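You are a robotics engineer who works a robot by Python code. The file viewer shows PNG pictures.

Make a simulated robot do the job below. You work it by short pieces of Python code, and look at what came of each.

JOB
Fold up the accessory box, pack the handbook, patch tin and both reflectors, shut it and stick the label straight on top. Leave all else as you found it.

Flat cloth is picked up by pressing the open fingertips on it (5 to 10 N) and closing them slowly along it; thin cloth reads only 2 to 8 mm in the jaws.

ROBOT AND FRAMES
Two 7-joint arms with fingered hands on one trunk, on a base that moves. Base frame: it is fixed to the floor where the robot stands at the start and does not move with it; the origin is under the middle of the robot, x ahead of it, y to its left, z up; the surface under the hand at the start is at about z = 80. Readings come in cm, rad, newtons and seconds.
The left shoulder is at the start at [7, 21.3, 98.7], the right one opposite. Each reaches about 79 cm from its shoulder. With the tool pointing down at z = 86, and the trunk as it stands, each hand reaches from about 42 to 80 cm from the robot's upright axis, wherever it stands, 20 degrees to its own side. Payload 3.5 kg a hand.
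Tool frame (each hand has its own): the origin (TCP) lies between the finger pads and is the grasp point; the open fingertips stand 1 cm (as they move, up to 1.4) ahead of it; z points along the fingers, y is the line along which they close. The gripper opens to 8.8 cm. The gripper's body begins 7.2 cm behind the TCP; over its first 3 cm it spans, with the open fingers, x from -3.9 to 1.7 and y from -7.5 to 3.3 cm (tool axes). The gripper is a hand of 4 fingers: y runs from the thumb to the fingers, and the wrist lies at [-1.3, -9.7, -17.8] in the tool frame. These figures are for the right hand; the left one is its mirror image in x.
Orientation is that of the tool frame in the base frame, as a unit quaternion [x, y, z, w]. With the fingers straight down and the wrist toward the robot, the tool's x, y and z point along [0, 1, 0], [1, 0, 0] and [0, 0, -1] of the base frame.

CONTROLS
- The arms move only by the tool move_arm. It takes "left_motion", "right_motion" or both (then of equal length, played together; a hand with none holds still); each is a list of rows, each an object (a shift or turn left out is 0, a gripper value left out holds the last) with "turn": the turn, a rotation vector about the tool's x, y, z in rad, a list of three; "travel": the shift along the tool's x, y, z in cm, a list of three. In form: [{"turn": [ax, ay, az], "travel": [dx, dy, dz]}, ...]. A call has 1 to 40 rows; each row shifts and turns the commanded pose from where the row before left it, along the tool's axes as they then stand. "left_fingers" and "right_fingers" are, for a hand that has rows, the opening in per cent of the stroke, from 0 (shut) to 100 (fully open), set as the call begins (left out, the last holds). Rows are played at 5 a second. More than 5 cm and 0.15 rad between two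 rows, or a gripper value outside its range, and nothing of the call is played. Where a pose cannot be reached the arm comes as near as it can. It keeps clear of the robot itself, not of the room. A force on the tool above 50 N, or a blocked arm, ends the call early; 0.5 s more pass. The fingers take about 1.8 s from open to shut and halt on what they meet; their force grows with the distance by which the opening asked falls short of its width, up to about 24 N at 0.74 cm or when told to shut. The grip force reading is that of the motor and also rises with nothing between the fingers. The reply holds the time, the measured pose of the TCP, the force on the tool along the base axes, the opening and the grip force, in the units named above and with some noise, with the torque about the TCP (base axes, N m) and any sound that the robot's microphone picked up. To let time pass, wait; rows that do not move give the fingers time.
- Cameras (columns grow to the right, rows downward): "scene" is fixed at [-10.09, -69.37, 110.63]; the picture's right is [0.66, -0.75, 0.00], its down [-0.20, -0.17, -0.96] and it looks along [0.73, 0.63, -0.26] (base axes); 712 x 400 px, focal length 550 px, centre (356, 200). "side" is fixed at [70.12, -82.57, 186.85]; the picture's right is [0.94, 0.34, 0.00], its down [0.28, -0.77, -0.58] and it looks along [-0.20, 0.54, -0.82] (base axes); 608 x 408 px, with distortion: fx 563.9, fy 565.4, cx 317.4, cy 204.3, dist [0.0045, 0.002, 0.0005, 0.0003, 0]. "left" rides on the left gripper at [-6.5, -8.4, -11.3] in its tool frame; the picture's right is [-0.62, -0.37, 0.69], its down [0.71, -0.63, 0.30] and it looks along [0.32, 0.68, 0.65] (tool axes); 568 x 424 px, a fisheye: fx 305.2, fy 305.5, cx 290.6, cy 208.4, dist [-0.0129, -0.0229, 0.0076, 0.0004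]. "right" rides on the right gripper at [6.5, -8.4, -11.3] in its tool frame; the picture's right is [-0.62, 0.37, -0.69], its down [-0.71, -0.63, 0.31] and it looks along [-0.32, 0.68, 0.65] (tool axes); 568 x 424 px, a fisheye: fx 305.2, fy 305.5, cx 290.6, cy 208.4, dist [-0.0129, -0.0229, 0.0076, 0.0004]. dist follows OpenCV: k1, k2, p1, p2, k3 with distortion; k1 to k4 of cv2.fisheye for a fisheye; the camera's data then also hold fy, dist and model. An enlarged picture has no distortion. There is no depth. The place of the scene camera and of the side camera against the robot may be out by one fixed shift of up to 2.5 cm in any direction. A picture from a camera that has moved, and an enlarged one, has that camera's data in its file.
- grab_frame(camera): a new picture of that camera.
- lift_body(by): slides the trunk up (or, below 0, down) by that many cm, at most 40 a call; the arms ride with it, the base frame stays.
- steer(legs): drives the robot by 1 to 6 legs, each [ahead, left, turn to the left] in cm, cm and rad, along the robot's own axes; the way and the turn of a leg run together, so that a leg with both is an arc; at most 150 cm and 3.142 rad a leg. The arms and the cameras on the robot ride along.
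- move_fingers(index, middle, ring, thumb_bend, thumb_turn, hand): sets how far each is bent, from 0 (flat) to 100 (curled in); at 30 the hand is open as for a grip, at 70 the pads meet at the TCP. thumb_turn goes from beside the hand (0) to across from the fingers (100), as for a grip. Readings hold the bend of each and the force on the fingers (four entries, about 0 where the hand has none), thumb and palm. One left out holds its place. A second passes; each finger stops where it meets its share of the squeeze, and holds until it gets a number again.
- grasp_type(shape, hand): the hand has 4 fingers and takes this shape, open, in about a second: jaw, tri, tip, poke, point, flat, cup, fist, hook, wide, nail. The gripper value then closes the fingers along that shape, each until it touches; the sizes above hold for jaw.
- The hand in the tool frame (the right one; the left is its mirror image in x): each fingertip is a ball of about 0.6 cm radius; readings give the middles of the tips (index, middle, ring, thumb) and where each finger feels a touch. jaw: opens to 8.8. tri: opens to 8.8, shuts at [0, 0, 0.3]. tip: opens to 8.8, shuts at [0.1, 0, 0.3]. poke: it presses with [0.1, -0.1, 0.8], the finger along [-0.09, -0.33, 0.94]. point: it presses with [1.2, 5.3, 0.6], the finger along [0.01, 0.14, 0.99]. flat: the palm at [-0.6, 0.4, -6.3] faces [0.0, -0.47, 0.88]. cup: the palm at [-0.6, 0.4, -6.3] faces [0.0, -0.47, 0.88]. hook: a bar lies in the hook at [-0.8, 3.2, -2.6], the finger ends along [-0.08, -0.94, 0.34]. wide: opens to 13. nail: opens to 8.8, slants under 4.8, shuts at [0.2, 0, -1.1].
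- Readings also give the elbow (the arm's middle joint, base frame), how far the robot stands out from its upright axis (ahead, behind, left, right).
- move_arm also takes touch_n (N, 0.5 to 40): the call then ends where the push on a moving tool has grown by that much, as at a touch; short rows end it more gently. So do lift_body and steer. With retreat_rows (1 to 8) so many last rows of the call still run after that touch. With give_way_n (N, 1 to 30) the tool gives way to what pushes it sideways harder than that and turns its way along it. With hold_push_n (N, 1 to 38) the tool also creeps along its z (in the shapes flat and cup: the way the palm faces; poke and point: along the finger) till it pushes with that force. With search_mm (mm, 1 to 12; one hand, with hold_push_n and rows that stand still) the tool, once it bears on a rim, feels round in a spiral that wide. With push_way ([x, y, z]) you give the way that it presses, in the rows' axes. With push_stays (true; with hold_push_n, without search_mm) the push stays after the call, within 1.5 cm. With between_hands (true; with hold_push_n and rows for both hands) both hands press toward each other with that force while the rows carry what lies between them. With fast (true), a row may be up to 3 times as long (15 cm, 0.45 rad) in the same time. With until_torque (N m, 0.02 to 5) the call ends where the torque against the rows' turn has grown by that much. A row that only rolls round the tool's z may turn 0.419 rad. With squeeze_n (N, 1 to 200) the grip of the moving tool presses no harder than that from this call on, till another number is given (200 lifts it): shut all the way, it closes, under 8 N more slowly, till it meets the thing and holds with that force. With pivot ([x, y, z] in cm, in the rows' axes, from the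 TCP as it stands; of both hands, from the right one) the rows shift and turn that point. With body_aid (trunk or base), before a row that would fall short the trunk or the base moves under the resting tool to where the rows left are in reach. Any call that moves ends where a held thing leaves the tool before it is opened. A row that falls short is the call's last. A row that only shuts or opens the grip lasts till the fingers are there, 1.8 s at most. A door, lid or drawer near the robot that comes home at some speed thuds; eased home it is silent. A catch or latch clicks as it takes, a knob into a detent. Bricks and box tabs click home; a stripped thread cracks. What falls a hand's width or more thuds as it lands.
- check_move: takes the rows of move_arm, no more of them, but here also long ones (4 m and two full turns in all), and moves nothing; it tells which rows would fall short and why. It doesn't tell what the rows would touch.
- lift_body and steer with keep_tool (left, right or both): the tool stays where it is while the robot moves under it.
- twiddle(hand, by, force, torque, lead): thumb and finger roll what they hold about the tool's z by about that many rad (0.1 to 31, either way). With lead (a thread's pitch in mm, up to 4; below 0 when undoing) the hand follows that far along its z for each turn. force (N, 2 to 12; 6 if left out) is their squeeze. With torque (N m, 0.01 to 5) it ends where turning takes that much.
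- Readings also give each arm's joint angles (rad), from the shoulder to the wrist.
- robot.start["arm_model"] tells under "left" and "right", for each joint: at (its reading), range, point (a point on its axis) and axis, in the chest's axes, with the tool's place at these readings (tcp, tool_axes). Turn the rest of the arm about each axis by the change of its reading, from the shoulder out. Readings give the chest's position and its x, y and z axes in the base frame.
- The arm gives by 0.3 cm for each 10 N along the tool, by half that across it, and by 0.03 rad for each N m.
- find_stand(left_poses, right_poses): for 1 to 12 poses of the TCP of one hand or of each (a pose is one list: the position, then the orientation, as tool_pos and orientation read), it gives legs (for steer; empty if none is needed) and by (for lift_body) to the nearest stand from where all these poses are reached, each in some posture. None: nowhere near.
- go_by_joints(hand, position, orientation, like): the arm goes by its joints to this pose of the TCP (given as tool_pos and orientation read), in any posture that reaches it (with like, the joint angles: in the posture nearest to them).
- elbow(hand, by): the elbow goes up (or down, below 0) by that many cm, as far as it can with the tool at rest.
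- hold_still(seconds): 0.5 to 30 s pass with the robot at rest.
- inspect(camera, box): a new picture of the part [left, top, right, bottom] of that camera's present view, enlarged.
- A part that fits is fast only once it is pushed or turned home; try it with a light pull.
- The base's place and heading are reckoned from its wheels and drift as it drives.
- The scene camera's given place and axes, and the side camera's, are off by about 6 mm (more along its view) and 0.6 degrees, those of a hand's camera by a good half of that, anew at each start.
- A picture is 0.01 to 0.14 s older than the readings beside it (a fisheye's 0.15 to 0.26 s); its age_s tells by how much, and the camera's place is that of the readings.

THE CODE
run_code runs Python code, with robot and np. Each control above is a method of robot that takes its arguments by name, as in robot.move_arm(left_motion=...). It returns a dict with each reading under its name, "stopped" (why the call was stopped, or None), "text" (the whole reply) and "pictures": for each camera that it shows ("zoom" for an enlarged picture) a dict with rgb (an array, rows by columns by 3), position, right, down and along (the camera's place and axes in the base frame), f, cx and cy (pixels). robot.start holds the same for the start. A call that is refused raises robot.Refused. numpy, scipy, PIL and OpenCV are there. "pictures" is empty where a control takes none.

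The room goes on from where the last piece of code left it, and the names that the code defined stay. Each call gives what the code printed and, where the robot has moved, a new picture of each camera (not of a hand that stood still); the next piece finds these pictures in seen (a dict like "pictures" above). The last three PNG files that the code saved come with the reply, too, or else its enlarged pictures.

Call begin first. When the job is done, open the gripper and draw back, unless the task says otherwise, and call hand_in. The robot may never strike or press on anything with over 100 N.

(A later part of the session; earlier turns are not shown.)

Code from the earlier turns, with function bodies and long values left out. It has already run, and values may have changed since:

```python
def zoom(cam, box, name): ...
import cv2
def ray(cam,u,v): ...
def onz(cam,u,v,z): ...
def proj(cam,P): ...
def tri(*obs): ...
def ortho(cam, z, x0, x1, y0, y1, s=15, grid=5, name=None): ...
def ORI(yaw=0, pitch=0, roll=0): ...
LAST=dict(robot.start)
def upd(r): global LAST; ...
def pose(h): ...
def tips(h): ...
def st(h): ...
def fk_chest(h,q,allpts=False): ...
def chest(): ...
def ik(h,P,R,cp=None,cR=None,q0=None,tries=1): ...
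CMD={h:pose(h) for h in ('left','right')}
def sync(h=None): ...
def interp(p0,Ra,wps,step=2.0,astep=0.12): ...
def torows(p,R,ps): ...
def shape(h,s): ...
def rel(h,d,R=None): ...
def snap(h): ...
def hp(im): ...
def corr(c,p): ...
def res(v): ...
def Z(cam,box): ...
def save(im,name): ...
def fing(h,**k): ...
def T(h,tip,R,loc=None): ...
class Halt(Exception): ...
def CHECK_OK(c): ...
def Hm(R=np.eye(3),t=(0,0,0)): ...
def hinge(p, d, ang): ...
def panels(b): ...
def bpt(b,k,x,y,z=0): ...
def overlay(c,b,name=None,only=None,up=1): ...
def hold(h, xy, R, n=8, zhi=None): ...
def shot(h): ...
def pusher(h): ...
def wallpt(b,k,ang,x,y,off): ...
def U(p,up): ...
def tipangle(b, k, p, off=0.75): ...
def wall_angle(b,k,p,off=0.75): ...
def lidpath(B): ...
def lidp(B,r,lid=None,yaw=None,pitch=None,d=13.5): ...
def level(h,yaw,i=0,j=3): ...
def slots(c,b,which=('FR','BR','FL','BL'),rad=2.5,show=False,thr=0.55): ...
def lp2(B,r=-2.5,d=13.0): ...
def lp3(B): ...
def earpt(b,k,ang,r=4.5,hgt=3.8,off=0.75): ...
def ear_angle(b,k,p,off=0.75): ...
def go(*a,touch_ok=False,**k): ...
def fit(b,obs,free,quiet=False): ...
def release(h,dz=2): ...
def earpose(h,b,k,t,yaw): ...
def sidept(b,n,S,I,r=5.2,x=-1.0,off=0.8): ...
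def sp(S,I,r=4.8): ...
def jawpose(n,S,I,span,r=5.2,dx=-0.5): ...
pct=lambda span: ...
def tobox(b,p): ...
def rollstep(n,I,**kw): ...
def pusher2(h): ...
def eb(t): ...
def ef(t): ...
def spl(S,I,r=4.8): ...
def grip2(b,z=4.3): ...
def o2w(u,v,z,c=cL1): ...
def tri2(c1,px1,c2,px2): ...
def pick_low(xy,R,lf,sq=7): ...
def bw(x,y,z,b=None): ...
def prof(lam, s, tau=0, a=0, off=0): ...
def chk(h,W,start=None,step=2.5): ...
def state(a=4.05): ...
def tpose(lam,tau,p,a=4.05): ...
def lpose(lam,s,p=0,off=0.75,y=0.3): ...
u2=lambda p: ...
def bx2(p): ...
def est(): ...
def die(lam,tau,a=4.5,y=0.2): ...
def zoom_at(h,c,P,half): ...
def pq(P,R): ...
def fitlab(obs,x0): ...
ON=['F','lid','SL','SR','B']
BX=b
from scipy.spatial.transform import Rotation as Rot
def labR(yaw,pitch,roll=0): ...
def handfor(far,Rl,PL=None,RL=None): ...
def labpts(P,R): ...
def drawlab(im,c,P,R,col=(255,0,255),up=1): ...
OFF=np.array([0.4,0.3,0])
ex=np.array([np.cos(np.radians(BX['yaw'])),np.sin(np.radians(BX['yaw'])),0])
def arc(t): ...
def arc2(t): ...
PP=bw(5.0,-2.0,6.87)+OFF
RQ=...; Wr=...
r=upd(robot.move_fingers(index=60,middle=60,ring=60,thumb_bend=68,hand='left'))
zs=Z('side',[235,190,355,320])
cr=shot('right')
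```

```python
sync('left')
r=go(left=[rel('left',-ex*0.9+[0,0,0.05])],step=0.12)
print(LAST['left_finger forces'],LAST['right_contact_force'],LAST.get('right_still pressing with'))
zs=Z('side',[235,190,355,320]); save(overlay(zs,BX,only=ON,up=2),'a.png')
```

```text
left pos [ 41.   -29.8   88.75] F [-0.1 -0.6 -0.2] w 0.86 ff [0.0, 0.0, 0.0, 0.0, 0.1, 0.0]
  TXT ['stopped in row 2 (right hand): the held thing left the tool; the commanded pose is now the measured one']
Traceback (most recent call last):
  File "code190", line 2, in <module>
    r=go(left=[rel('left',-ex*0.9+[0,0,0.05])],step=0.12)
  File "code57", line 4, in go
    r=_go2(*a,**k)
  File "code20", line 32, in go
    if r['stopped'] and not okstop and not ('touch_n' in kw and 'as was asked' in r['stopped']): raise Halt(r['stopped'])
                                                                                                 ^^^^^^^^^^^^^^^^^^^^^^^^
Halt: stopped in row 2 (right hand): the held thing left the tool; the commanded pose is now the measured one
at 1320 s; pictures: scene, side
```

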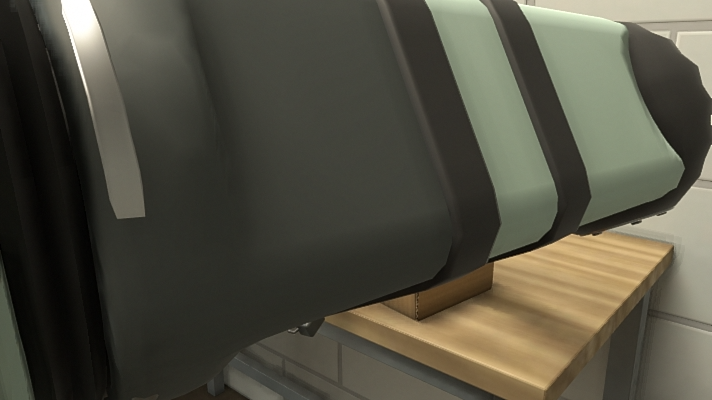

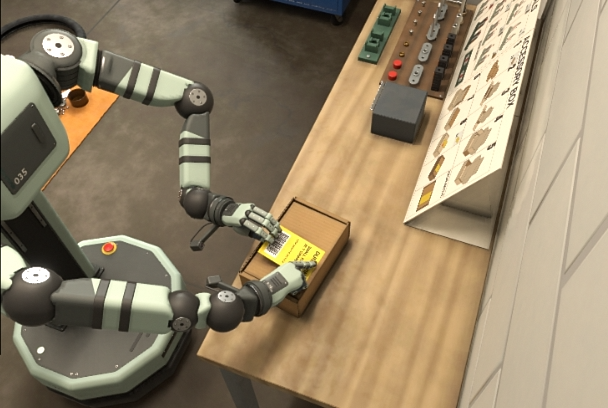

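```python
r=upd(robot.hold_still(seconds=0.5)); print(r['text'][:1800])
zs=Z('side',[235,190,355,320]); save(overlay(zs,BX,only=ON,up=2),'a.png')
cr=shot('right'); save(cv2.resize(cr['rgb'],None,fx=2,fy=2,interpolation=cv2.INTER_CUBIC),'b.png')
```

```text
time_s: 1320.3
left_tool_pos: [41.14, -29.73, 88.64]
left_orientation: [0.64, 0.511, 0.39, 0.421]
left_contact_force: [-0.4, -0.7, 0.0]
left_mean force: [0.07, -0.22, -0.28]
left_ft_torque: [0.03, -0.01, -0.03]
left_width: 0.87
left_finger_force: 0.6
left_shape: fingers
left_bend: [61.0, 61.0, 62.0, 69.0, 100.0]
left_finger forces: [0.1, 0.1, 0.0, 0.0, 0.4, 0.1]
left_fingertips: [[-0.63, 1.57, 0.32], [0.84, 1.61, 0.15], [2.26, 1.46, 0.12], [-0.01, -0.63, 0.28]]
left_touch: [-, -, -, [0.09, -0.01, 0.0]]
left_joint angles: [1.094, 0.454, 1.229, 1.59, -1.318, 0.576, -2.456]
left_elbow: [9.95, -3.42, 93.1]
right_tool_pos: [48.88, -35.51, 84.99]
right_orientation: [0.254, 0.942, 0.211, 0.054]
right_contact_force: [-0.8, -1.6, 2.3]
right_mean force: [-0.02, -0.14, 3.0]
right_still pressing with: 3.5
right_ft_torque: [0.08, -0.01, -0.06]
right_width: 2.59
right_finger_force: 0.7
right_shape: fingers
right_bend: [25.0, 100.0, 100.0, 100.0, 84.0]
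right_finger forces: [1.1, 0.0, 0.1, 0.0, 1.0, 0.0]
right_fingertips: [[0.74, 5.63, 0.02], [-0.81, -0.58, -4.78], [-2.15, -0.75, -5.28], [1.72, 3.04, -3.11]]
right_touch: [[0.8, 5.25, 0.35], -, -, [1.92, 1.22, -2.06]]
right_joint angles: [1.6, 0.25, 1.052, 0.826, -0.003, -0.51, -1.405]
right_elbow: [15.75, -61.35, 106.06]
trunk travel left (down, up): [-63.1, 20.9]
robot x, y, heading: [-20.97, -35.76, 0.01]
stands out: [72.8, 26.5, 39.0, 33.8]
chest position: [-20.44, -35.61, 106.68]
chest axes: [[1.0, 0.0085, -0.0039], [-0.0085, 1.0, 0.0002], [0.0039, -0.0002, 1.0]]
at 1320 s; pictures: scene, side, a.png, b.png
```

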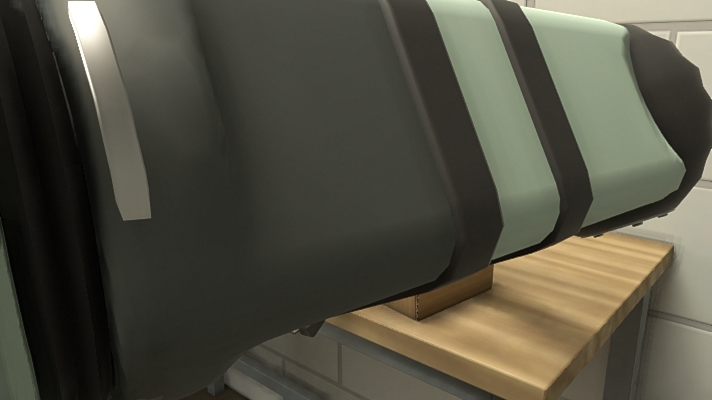

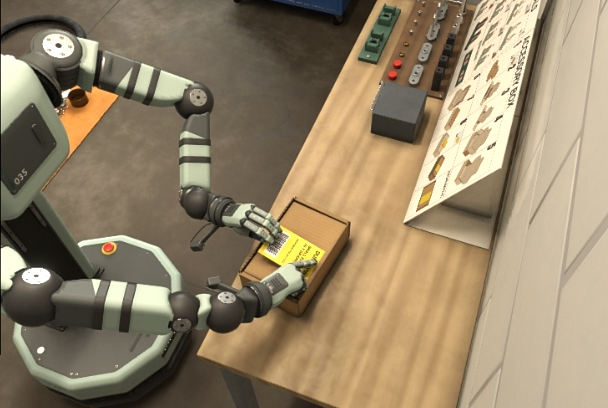

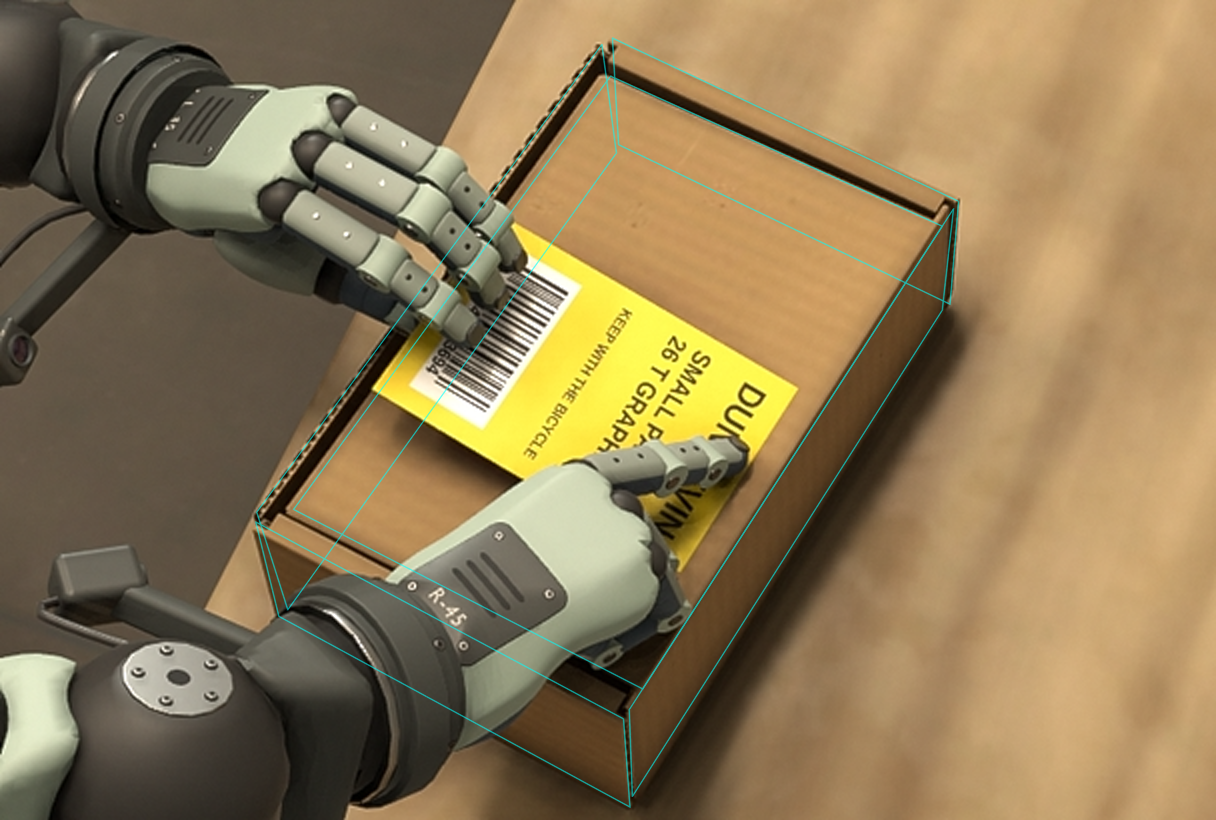

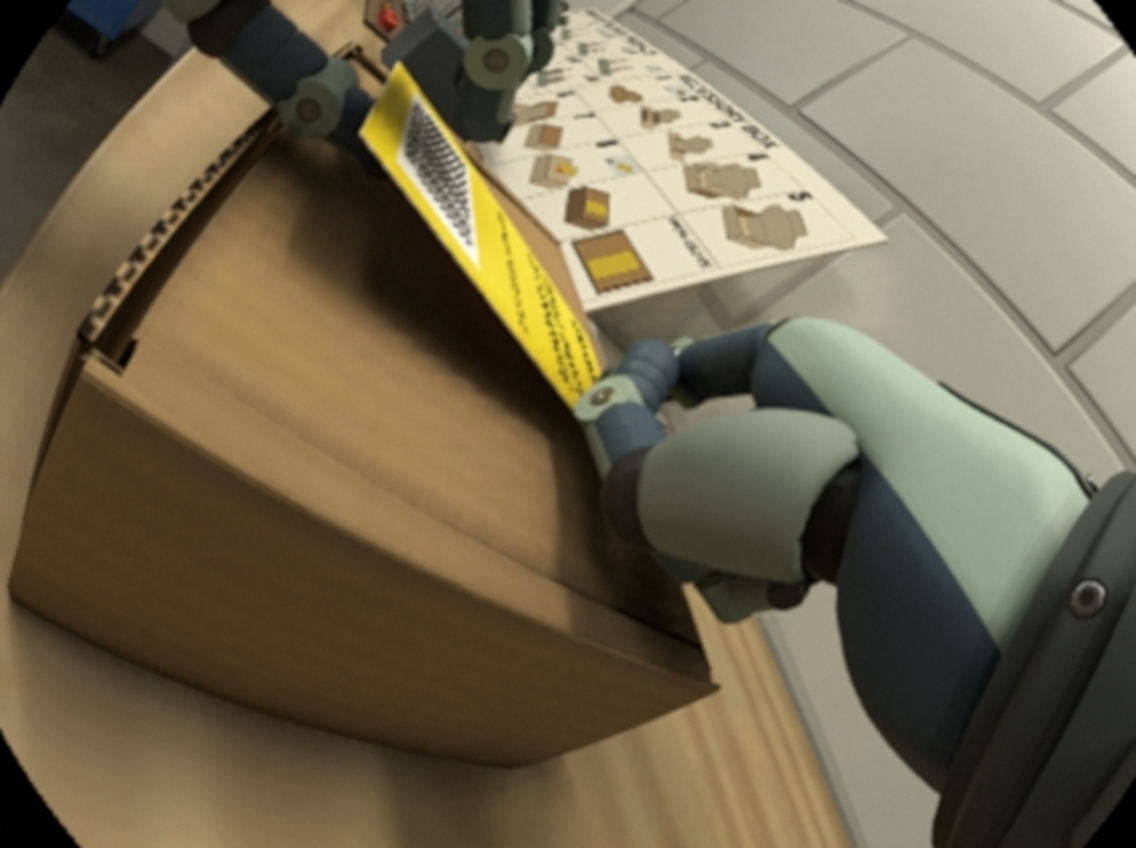

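```python
sync('left'); L0=CMD['left']
def leftback(d,dz=0.05):
    for i in range(4):
        tgt=(L0[0]-ex*d+[0,0,dz],L0[1])
        r=go(left=[tgt],step=0.12,okstop=True); sync('left')
        if not r['stopped']: break
leftback(0.9)
print(LAST['left_finger forces'],LAST['right_finger forces'],LAST['right_contact_force'],LAST.get('right_still pressing with'))
zs=Z('side',[235,190,355,320]); save(overlay(zs,BX,only=ON,up=2),'a.png')
```

```text
left pos [ 40.59 -29.82  88.8 ] F [-0.2  0.1  0. ] w 0.82 ff [0.1, 0.0, 0.0, 0.2, 0.1, 0.1]
  TXT ['stopped in row 7 (right hand): the held thing left the tool; the commanded pose is now the measured one']
left pos [ 40.13 -29.47  88.65] F [ 0.3  0.  -0.2] w 0.82 ff [0.0, 0.1, 0.0, 0.0, 0.1, 0.0]
[0.0, 0.1, 0.0, 0.0, 0.1, 0.0] [2.6, 0.0, 0.1, 0.0, 0.1, 0.1] [-0.9, 0.5, 2.3] 3.5
at 1323 s; pictures: scene, left, side, a.png
```

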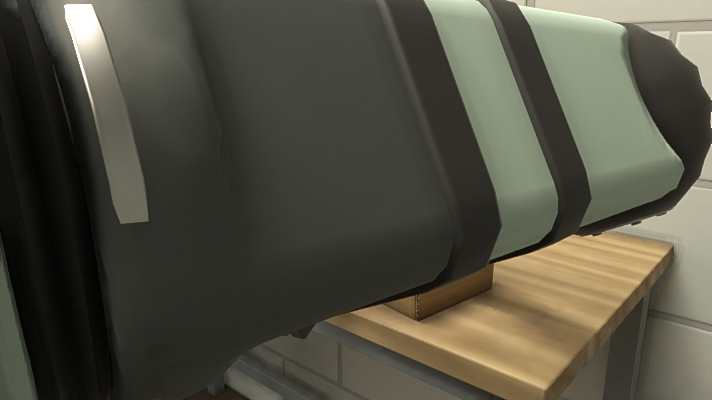

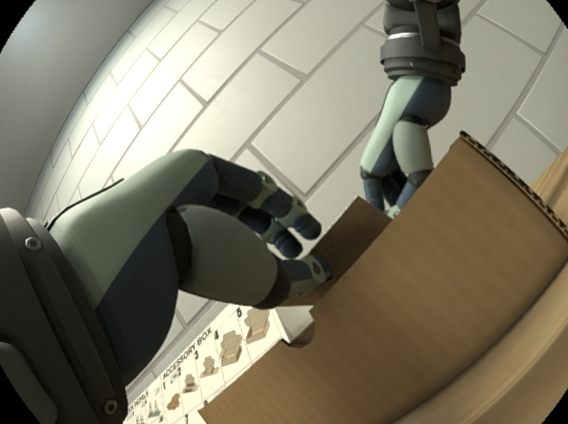

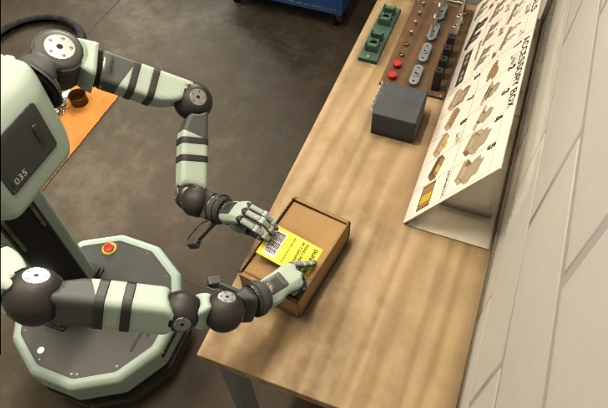

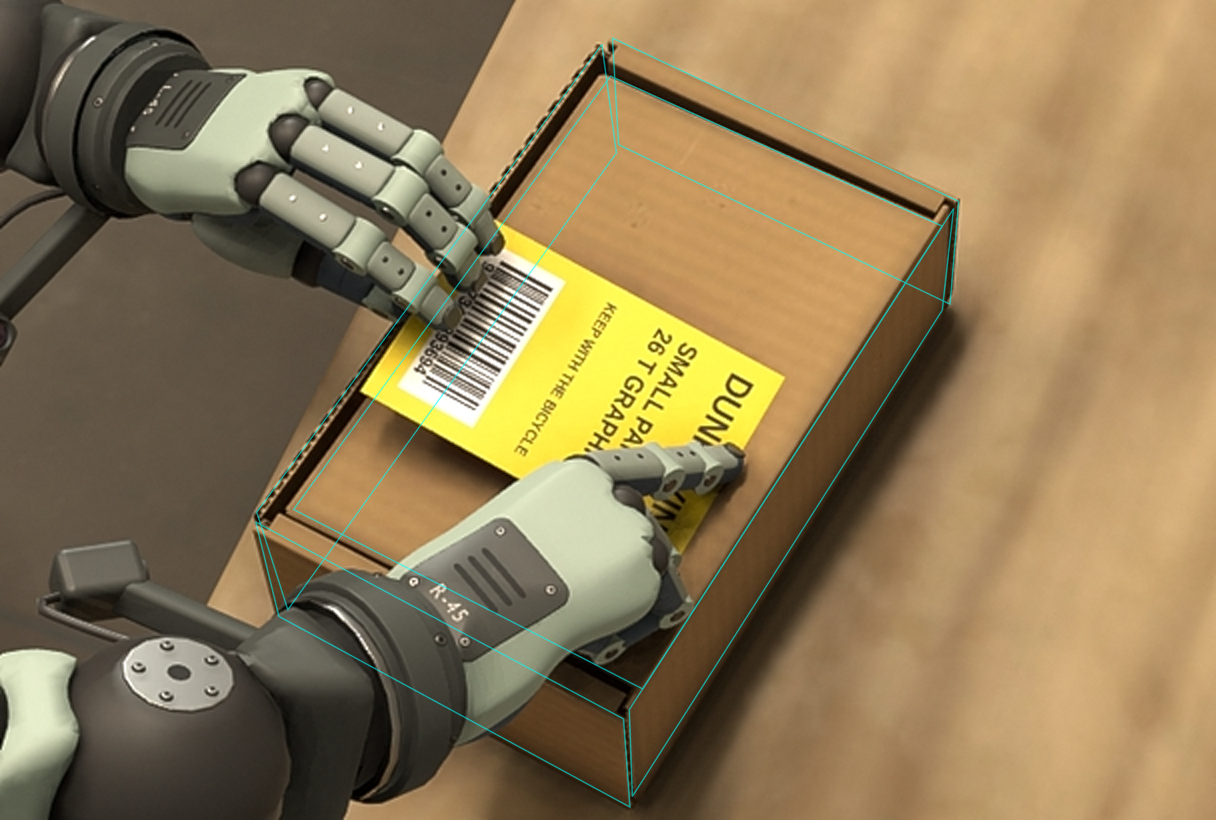

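```python
print('fl',np.round(tobox(BX,onz(zs,*u2((784,377)),86.87)),2))
for z in (88.7,88.4): print('nr',np.round(tobox(BX,onz(zs,*u2((362,392)),z)),2),'left edge',np.round(tobox(BX,onz(zs,*u2((498,221)),z)),2))
r=upd(robot.hold_still(seconds=0.5))
for h in ('left','right'): print(h,LAST[h+'_touch'],LAST[h+'_finger forces'],LAST[h+'_bend'],[np.round(tobox(BX,t-OFF),2) for t in tips(h)])
cr=shot('right'); zr=Z('right',[100,0,380,280]); save(cv2.resize(zr['rgb'],None,fx=1.7,fy=1.7,interpolation=cv2.INTER_CUBIC),'b.png')
zl=Z('left',[270,140,430,300]); save(cv2.resize(zl['rgb'],None,fx=1.7,fy=1.7,interpolation=cv2.INTER_CUBIC),'c.png')
```

```text
fl [5.14 1.98 6.72]
nr [-5.71 -6.12  8.55] left edge [-5.41  1.51  8.55]
nr [-5.83 -5.99  8.25] left edge [-5.53  1.67  8.25]
left [None, None, None, [0.09, -0.01, 0.0]] [0.0, 0.1, 0.0, 0.0, 0.2, 0.0] [61.0, 61.0, 62.0, 68.0, 100.0] [array([-4.81, -2.81,  9.82]), array([-4.71, -1.37, 10.05]), array([-5.11,  0.12, 10.1 ]), array([-5.73, -1.99,  7.72])]
right [[0.38, 5.27, 0.31], None, None, [1.88, 1.2, -1.97]] [0.5, 0.0, 0.0, 0.0, 0.8, 0.0] [25.0, 100.0, 100.0, 100.0, 84.0] [array([ 5.47, -1.78,  7.36]), array([ 3.74, -9.22,  8.93]), array([  4.87, -10.04,   9.3 ]), array([ 2.81, -4.56,  8.84])]
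at 1324 s; pictures: scene, side, b.png, c.png
```

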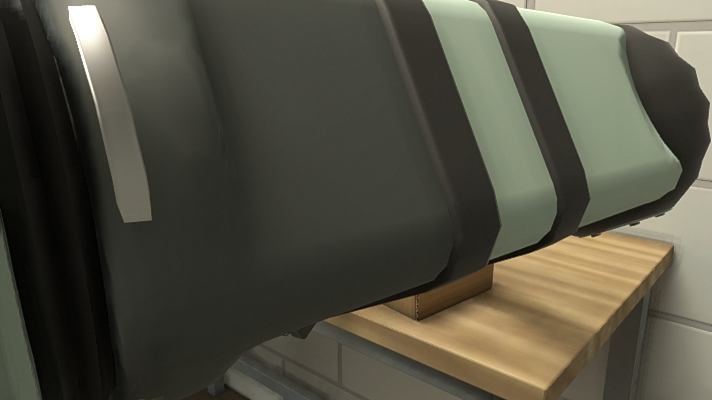

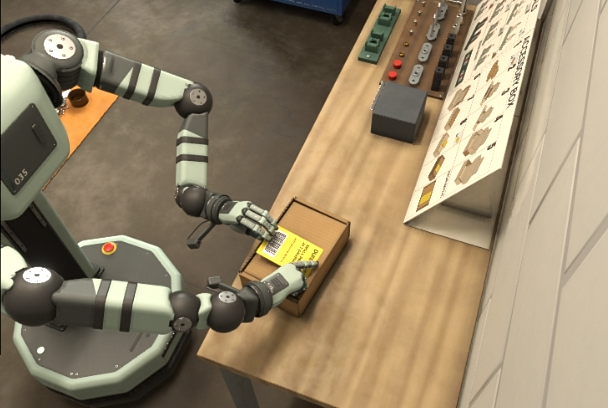

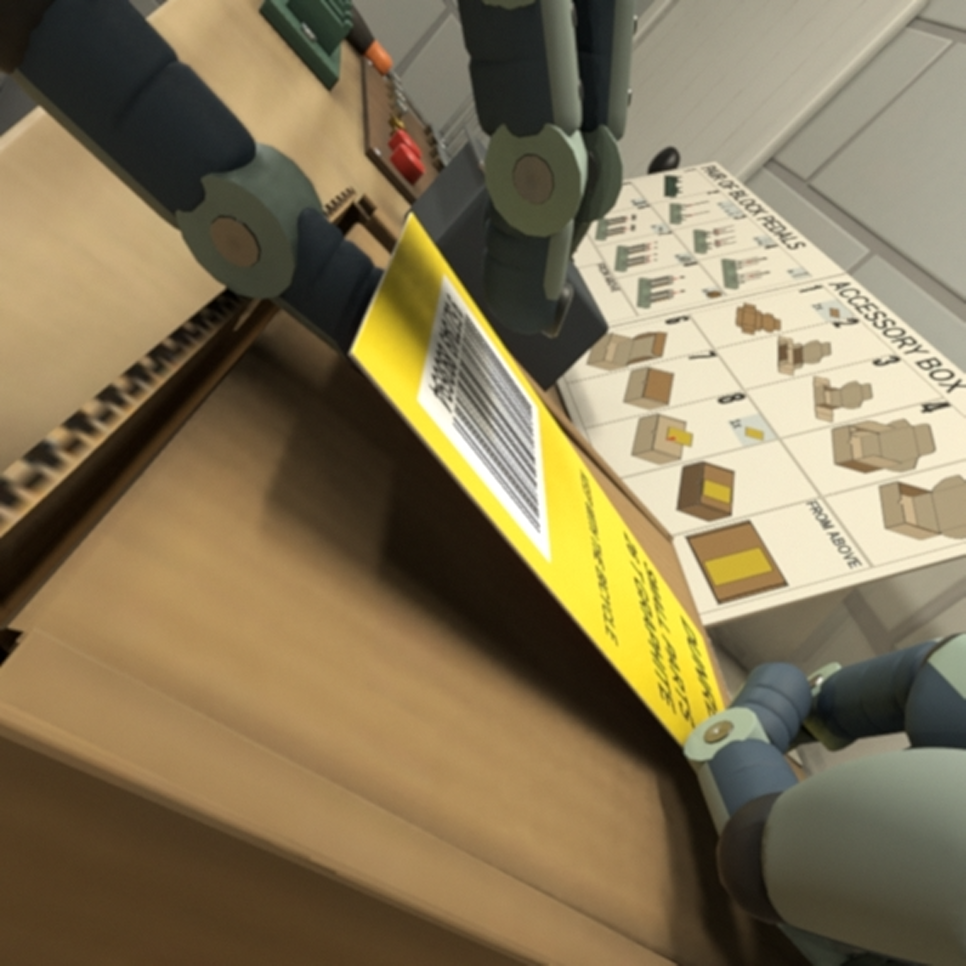

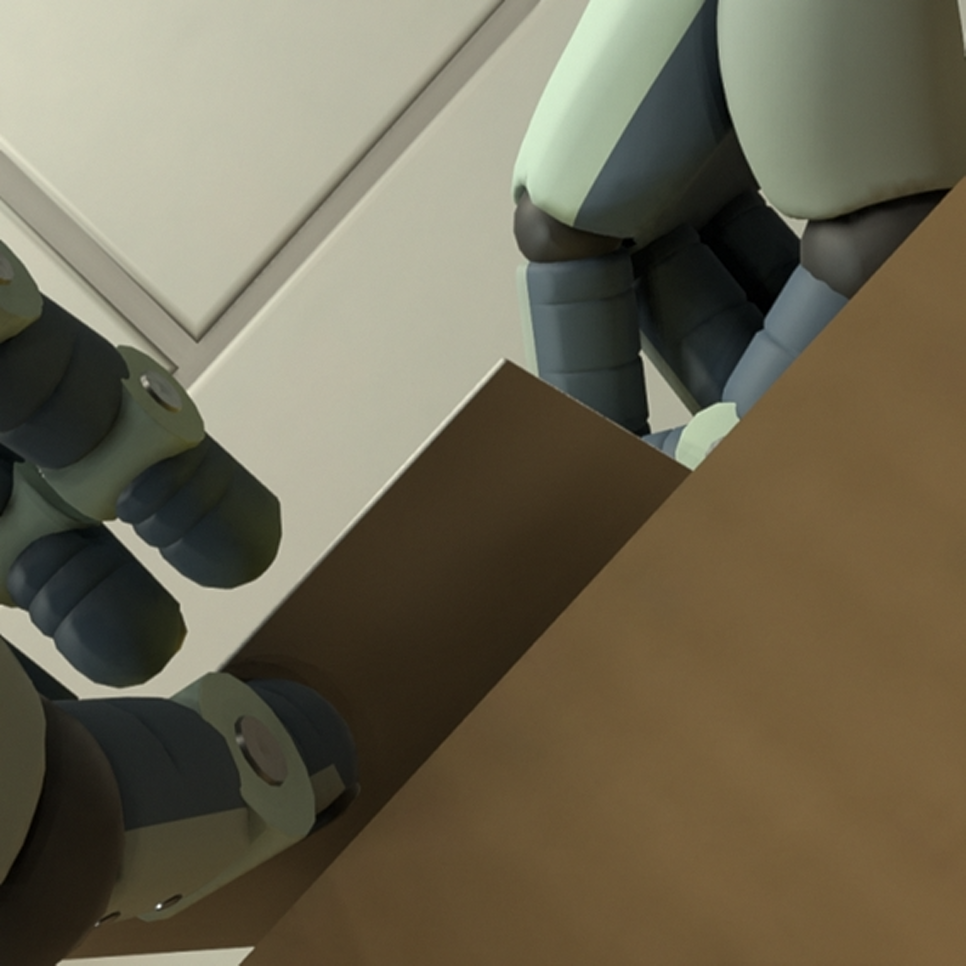

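```python
release('right',3.0)
print(pose('right')[0])
zs=Z('side',[235,190,355,320]); save(overlay(zs,BX,only=ON,up=2),'a.png')
for yw,pt in ((60,10),(55,10),(60,15),(60,20)):
    Rq=ORI(yw,pt); P=bw(3.8,-2,7.2)+OFF
    print(yw,pt,chk('right',[T('right',P+[0,0,3],Rq),T('right',P+[0,0,0],Rq)])[0][:60], chk('right',[T('right',P+[0,0,3],Rq,[0.1,-0.1,0.3]),T('right',P+[0,0,0],Rq,[0.1,-0.1,0.3])])[0][:60])
```

```text
  TXT ['stopped in row 2 (right hand): the held thing left the tool; the commanded pose is now the measured one']
[ 48.95 -35.44  88.09]
60 10 every row is in reach
right fingertips at the last pose, as  right hand would fall short: row 3 (row 3: the arm is stretc
55 10 every row is in reach
right fingertips at the last pose, as  every row is in reach
right fingertips at the last pose, as 
60 15 every row is in reach
right fingertips at the last pose, as  every row is in reach
right fingertips at the last pose, as 
60 20 every row is in reach
right fingertips at the last pose, as  every row is in reach
right fingertips at the last pose, as
at 1326 s; pictures: scene, right, side, a.png
```

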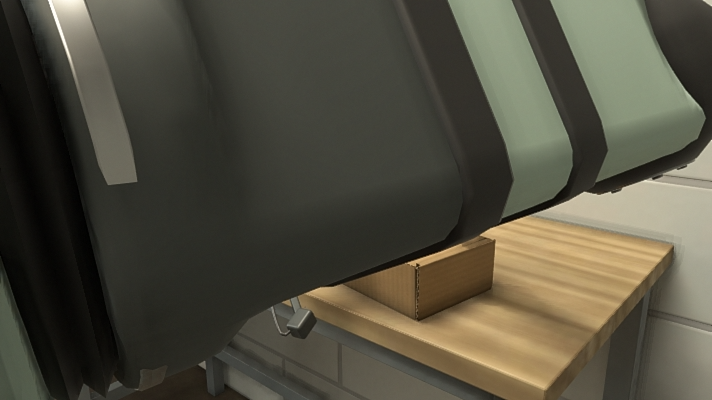

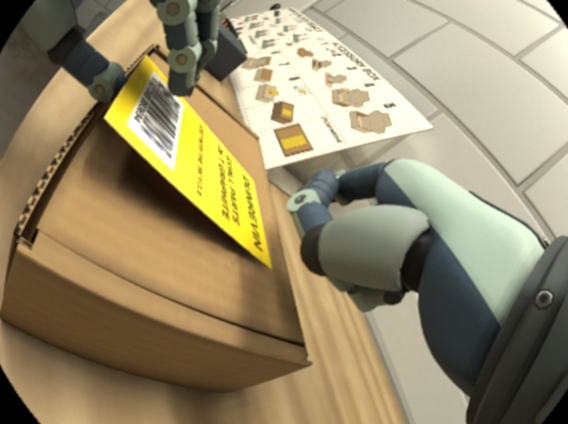

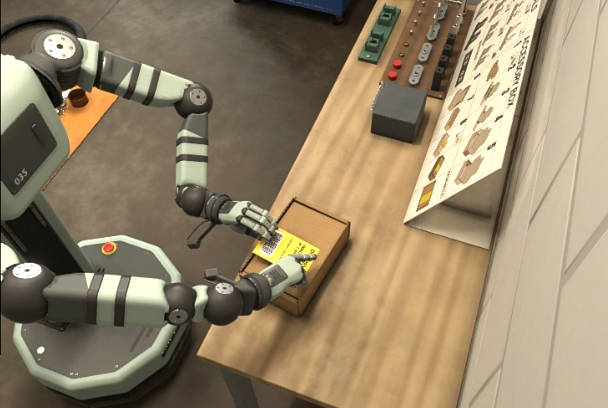

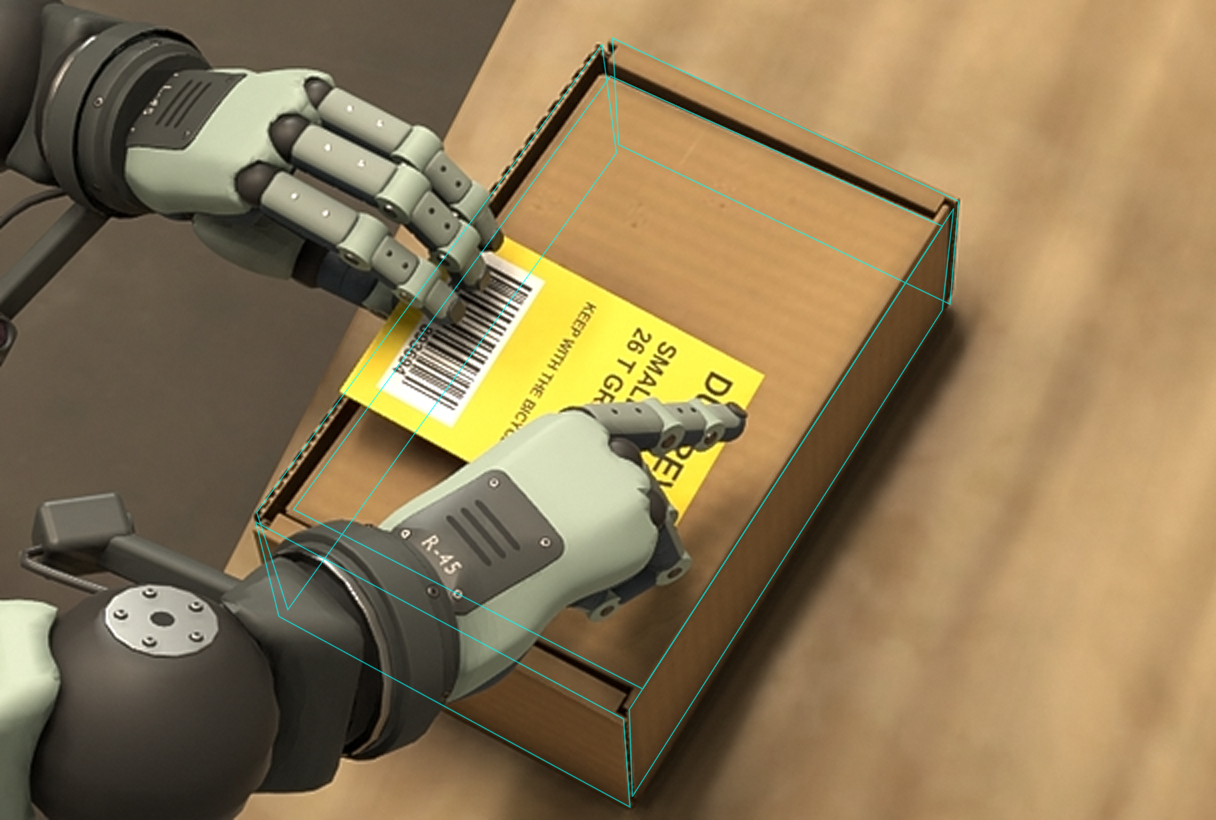

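```python
RQ2=ORI(58,10)
go(right=[rel('right',(0,0,2)),T('right',(50,-43,94),RQ2)],step=1.2)
r=upd(robot.move_fingers(index=67,middle=67,ring=67,hand='left')); print(LAST['left_bend'],LAST['left_finger forces'])
r=upd(robot.move_fingers(index=74,middle=72,ring=72,thumb_bend=73,hand='left')); print(LAST['left_bend'],LAST['left_finger forces'],LAST['left_fingertips'],LAST['left_touch'])
zs=Z('side',[235,190,355,320]); save(overlay(zs,BX,only=ON,up=2),'a.png')
```

```text
right pos [ 47.83 -47.5   93.24] F [ 0.4  0.6 -0.3] w 2.52 ff [0.0, 0.0, 0.0, 0.0, 0.1, 0.0]
[67.0, 67.0, 67.0, 67.0, 100.0] [0.0, 0.0, 0.1, 0.0, 0.0, 0.0]
[72.0, 72.0, 72.0, 70.0, 100.0] [3.5, 2.2, 0.0, 0.0, 5.6, 0.0] [[-0.35, 0.31, 0.1], [1.0, 0.18, 0.05], [2.25, 0.26, -0.21], [0.02, -0.69, 0.35]] [[-0.46, -0.12, 0.19], [0.94, -0.27, 0.22], None, [-0.01, -0.12, 0.15]]
at 1331 s; pictures: scene, right, left, side, a.png
```

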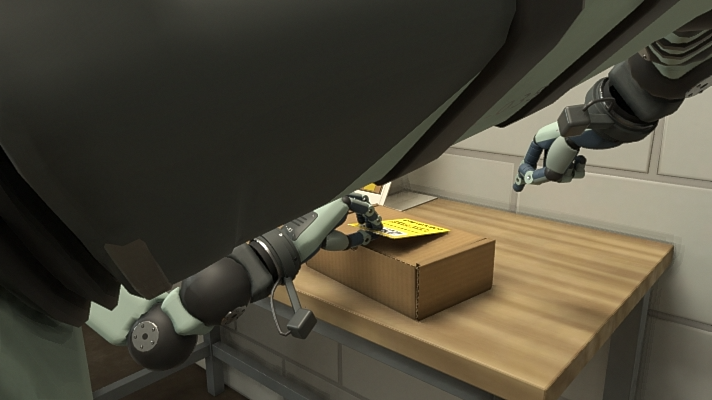

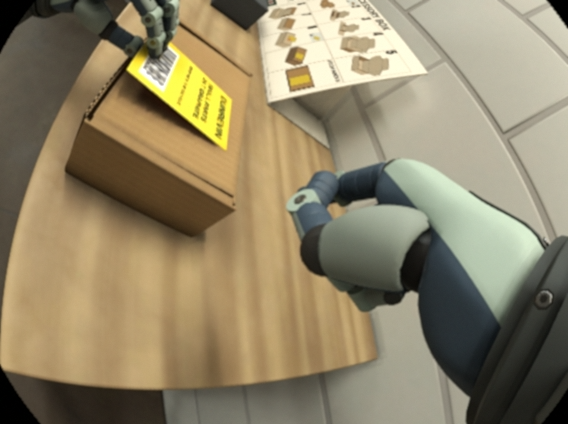

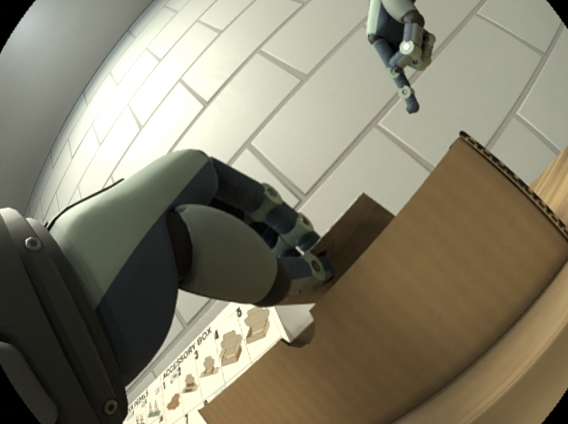

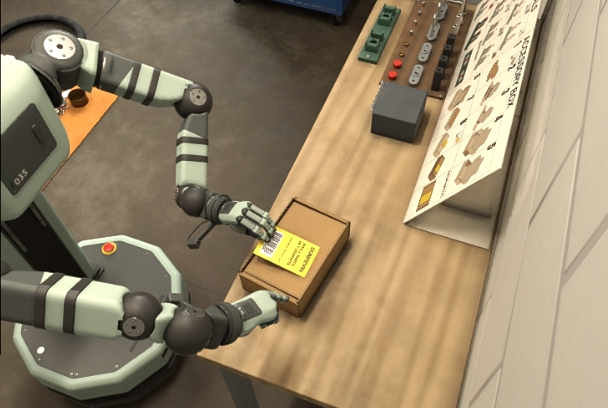

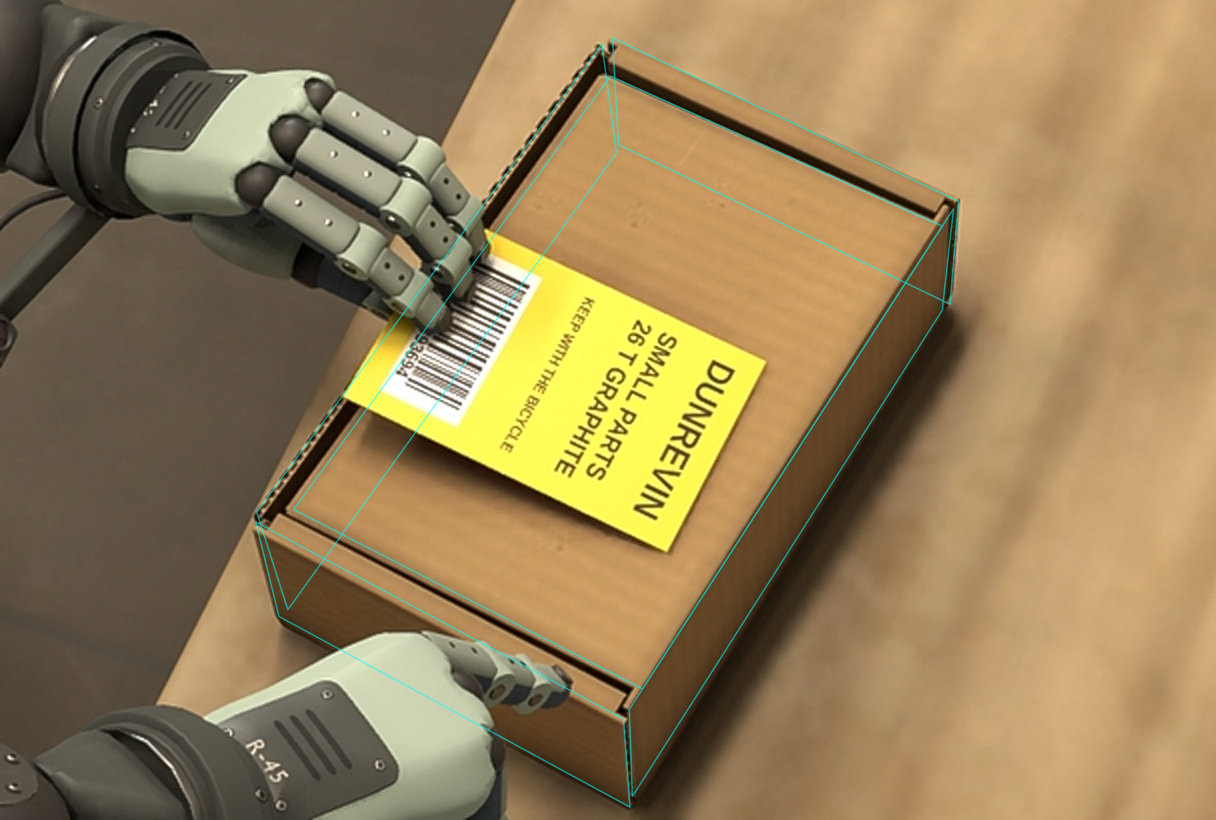

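```python
zc=Z('scene',[320,190,480,280]); save(cv2.resize(zc['rgb'],None,fx=2,fy=2,interpolation=cv2.INTER_CUBIC),'b.png')
def yellow_fit(c,x0,verbose=True):
    pass
for k,uv,z in (('fl',(767,361),86.87),('fr',(668,552),86.87),('nr',(343,396),88.4),('nl?',(486,229),88.4)): print(k,np.round(tobox(BX,onz(zs,*u2(uv),z)),2))
```

```text
fl [4.36 2.23 6.72]
fr [ 5.12 -5.37  6.72]
nr [-6.27 -6.41  8.25]
nl? [-5.71  1.21  8.25]
at 1331 s; pictures: b.png
```

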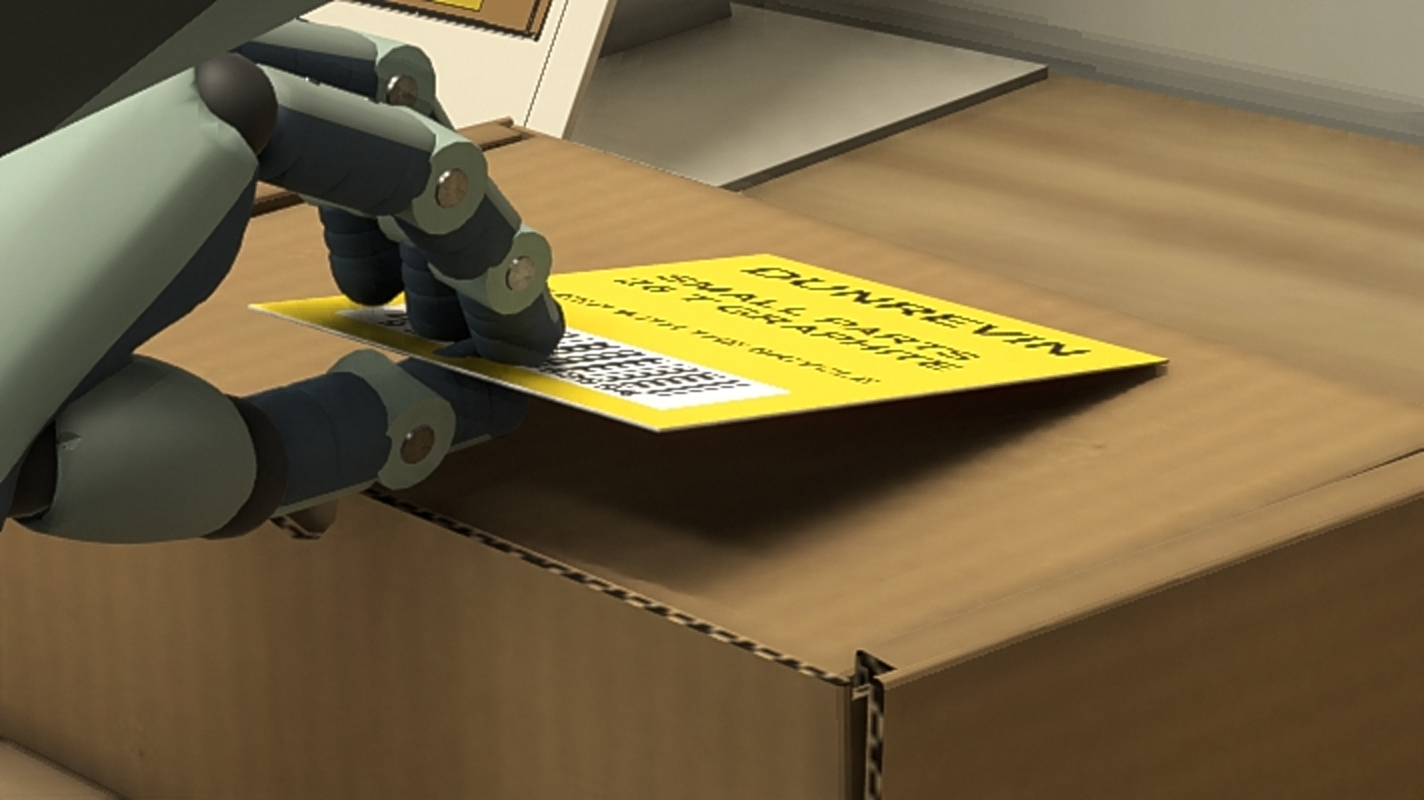

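```python
def fixlab(nearc,yaw,tgt=(-5.4,-1.95),dz=0.0):
    sync('left'); p,R=CMD['left']
    C=bw(nearc[0],nearc[1],8.4)+OFF; Rz=Rot.from_euler('z',-yaw,degrees=True).as_matrix()
    C2=bw(tgt[0],tgt[1],8.4)+OFF
    return (C2+Rz@(p-C)+[0,0,dz],Rz@R)
W=fixlab((-6.64,-2.62),5.5,dz=0.05); print(W[0])
r=go(left=[W],step=0.15,astep=0.012)
zs=Z('side',[235,190,355,320]); save(overlay(zs,BX,only=ON,up=2),'a.png')
zc=Z('scene',[320,190,480,280]); save(cv2.resize(zc['rgb'],None,fx=2,fy=2,interpolation=cv2.INTER_CUBIC),'b.png')
```

```text
[ 41.51 -29.13  88.68]
left pos [ 41.51 -29.21  88.8 ] F [ 0.1 -0.3  0.3] w 0.02 ff [3.7, 1.7, 0.0, 0.0, 5.4, 0.1]
at 1334 s; pictures: scene, left, side, a.png, b.png
```

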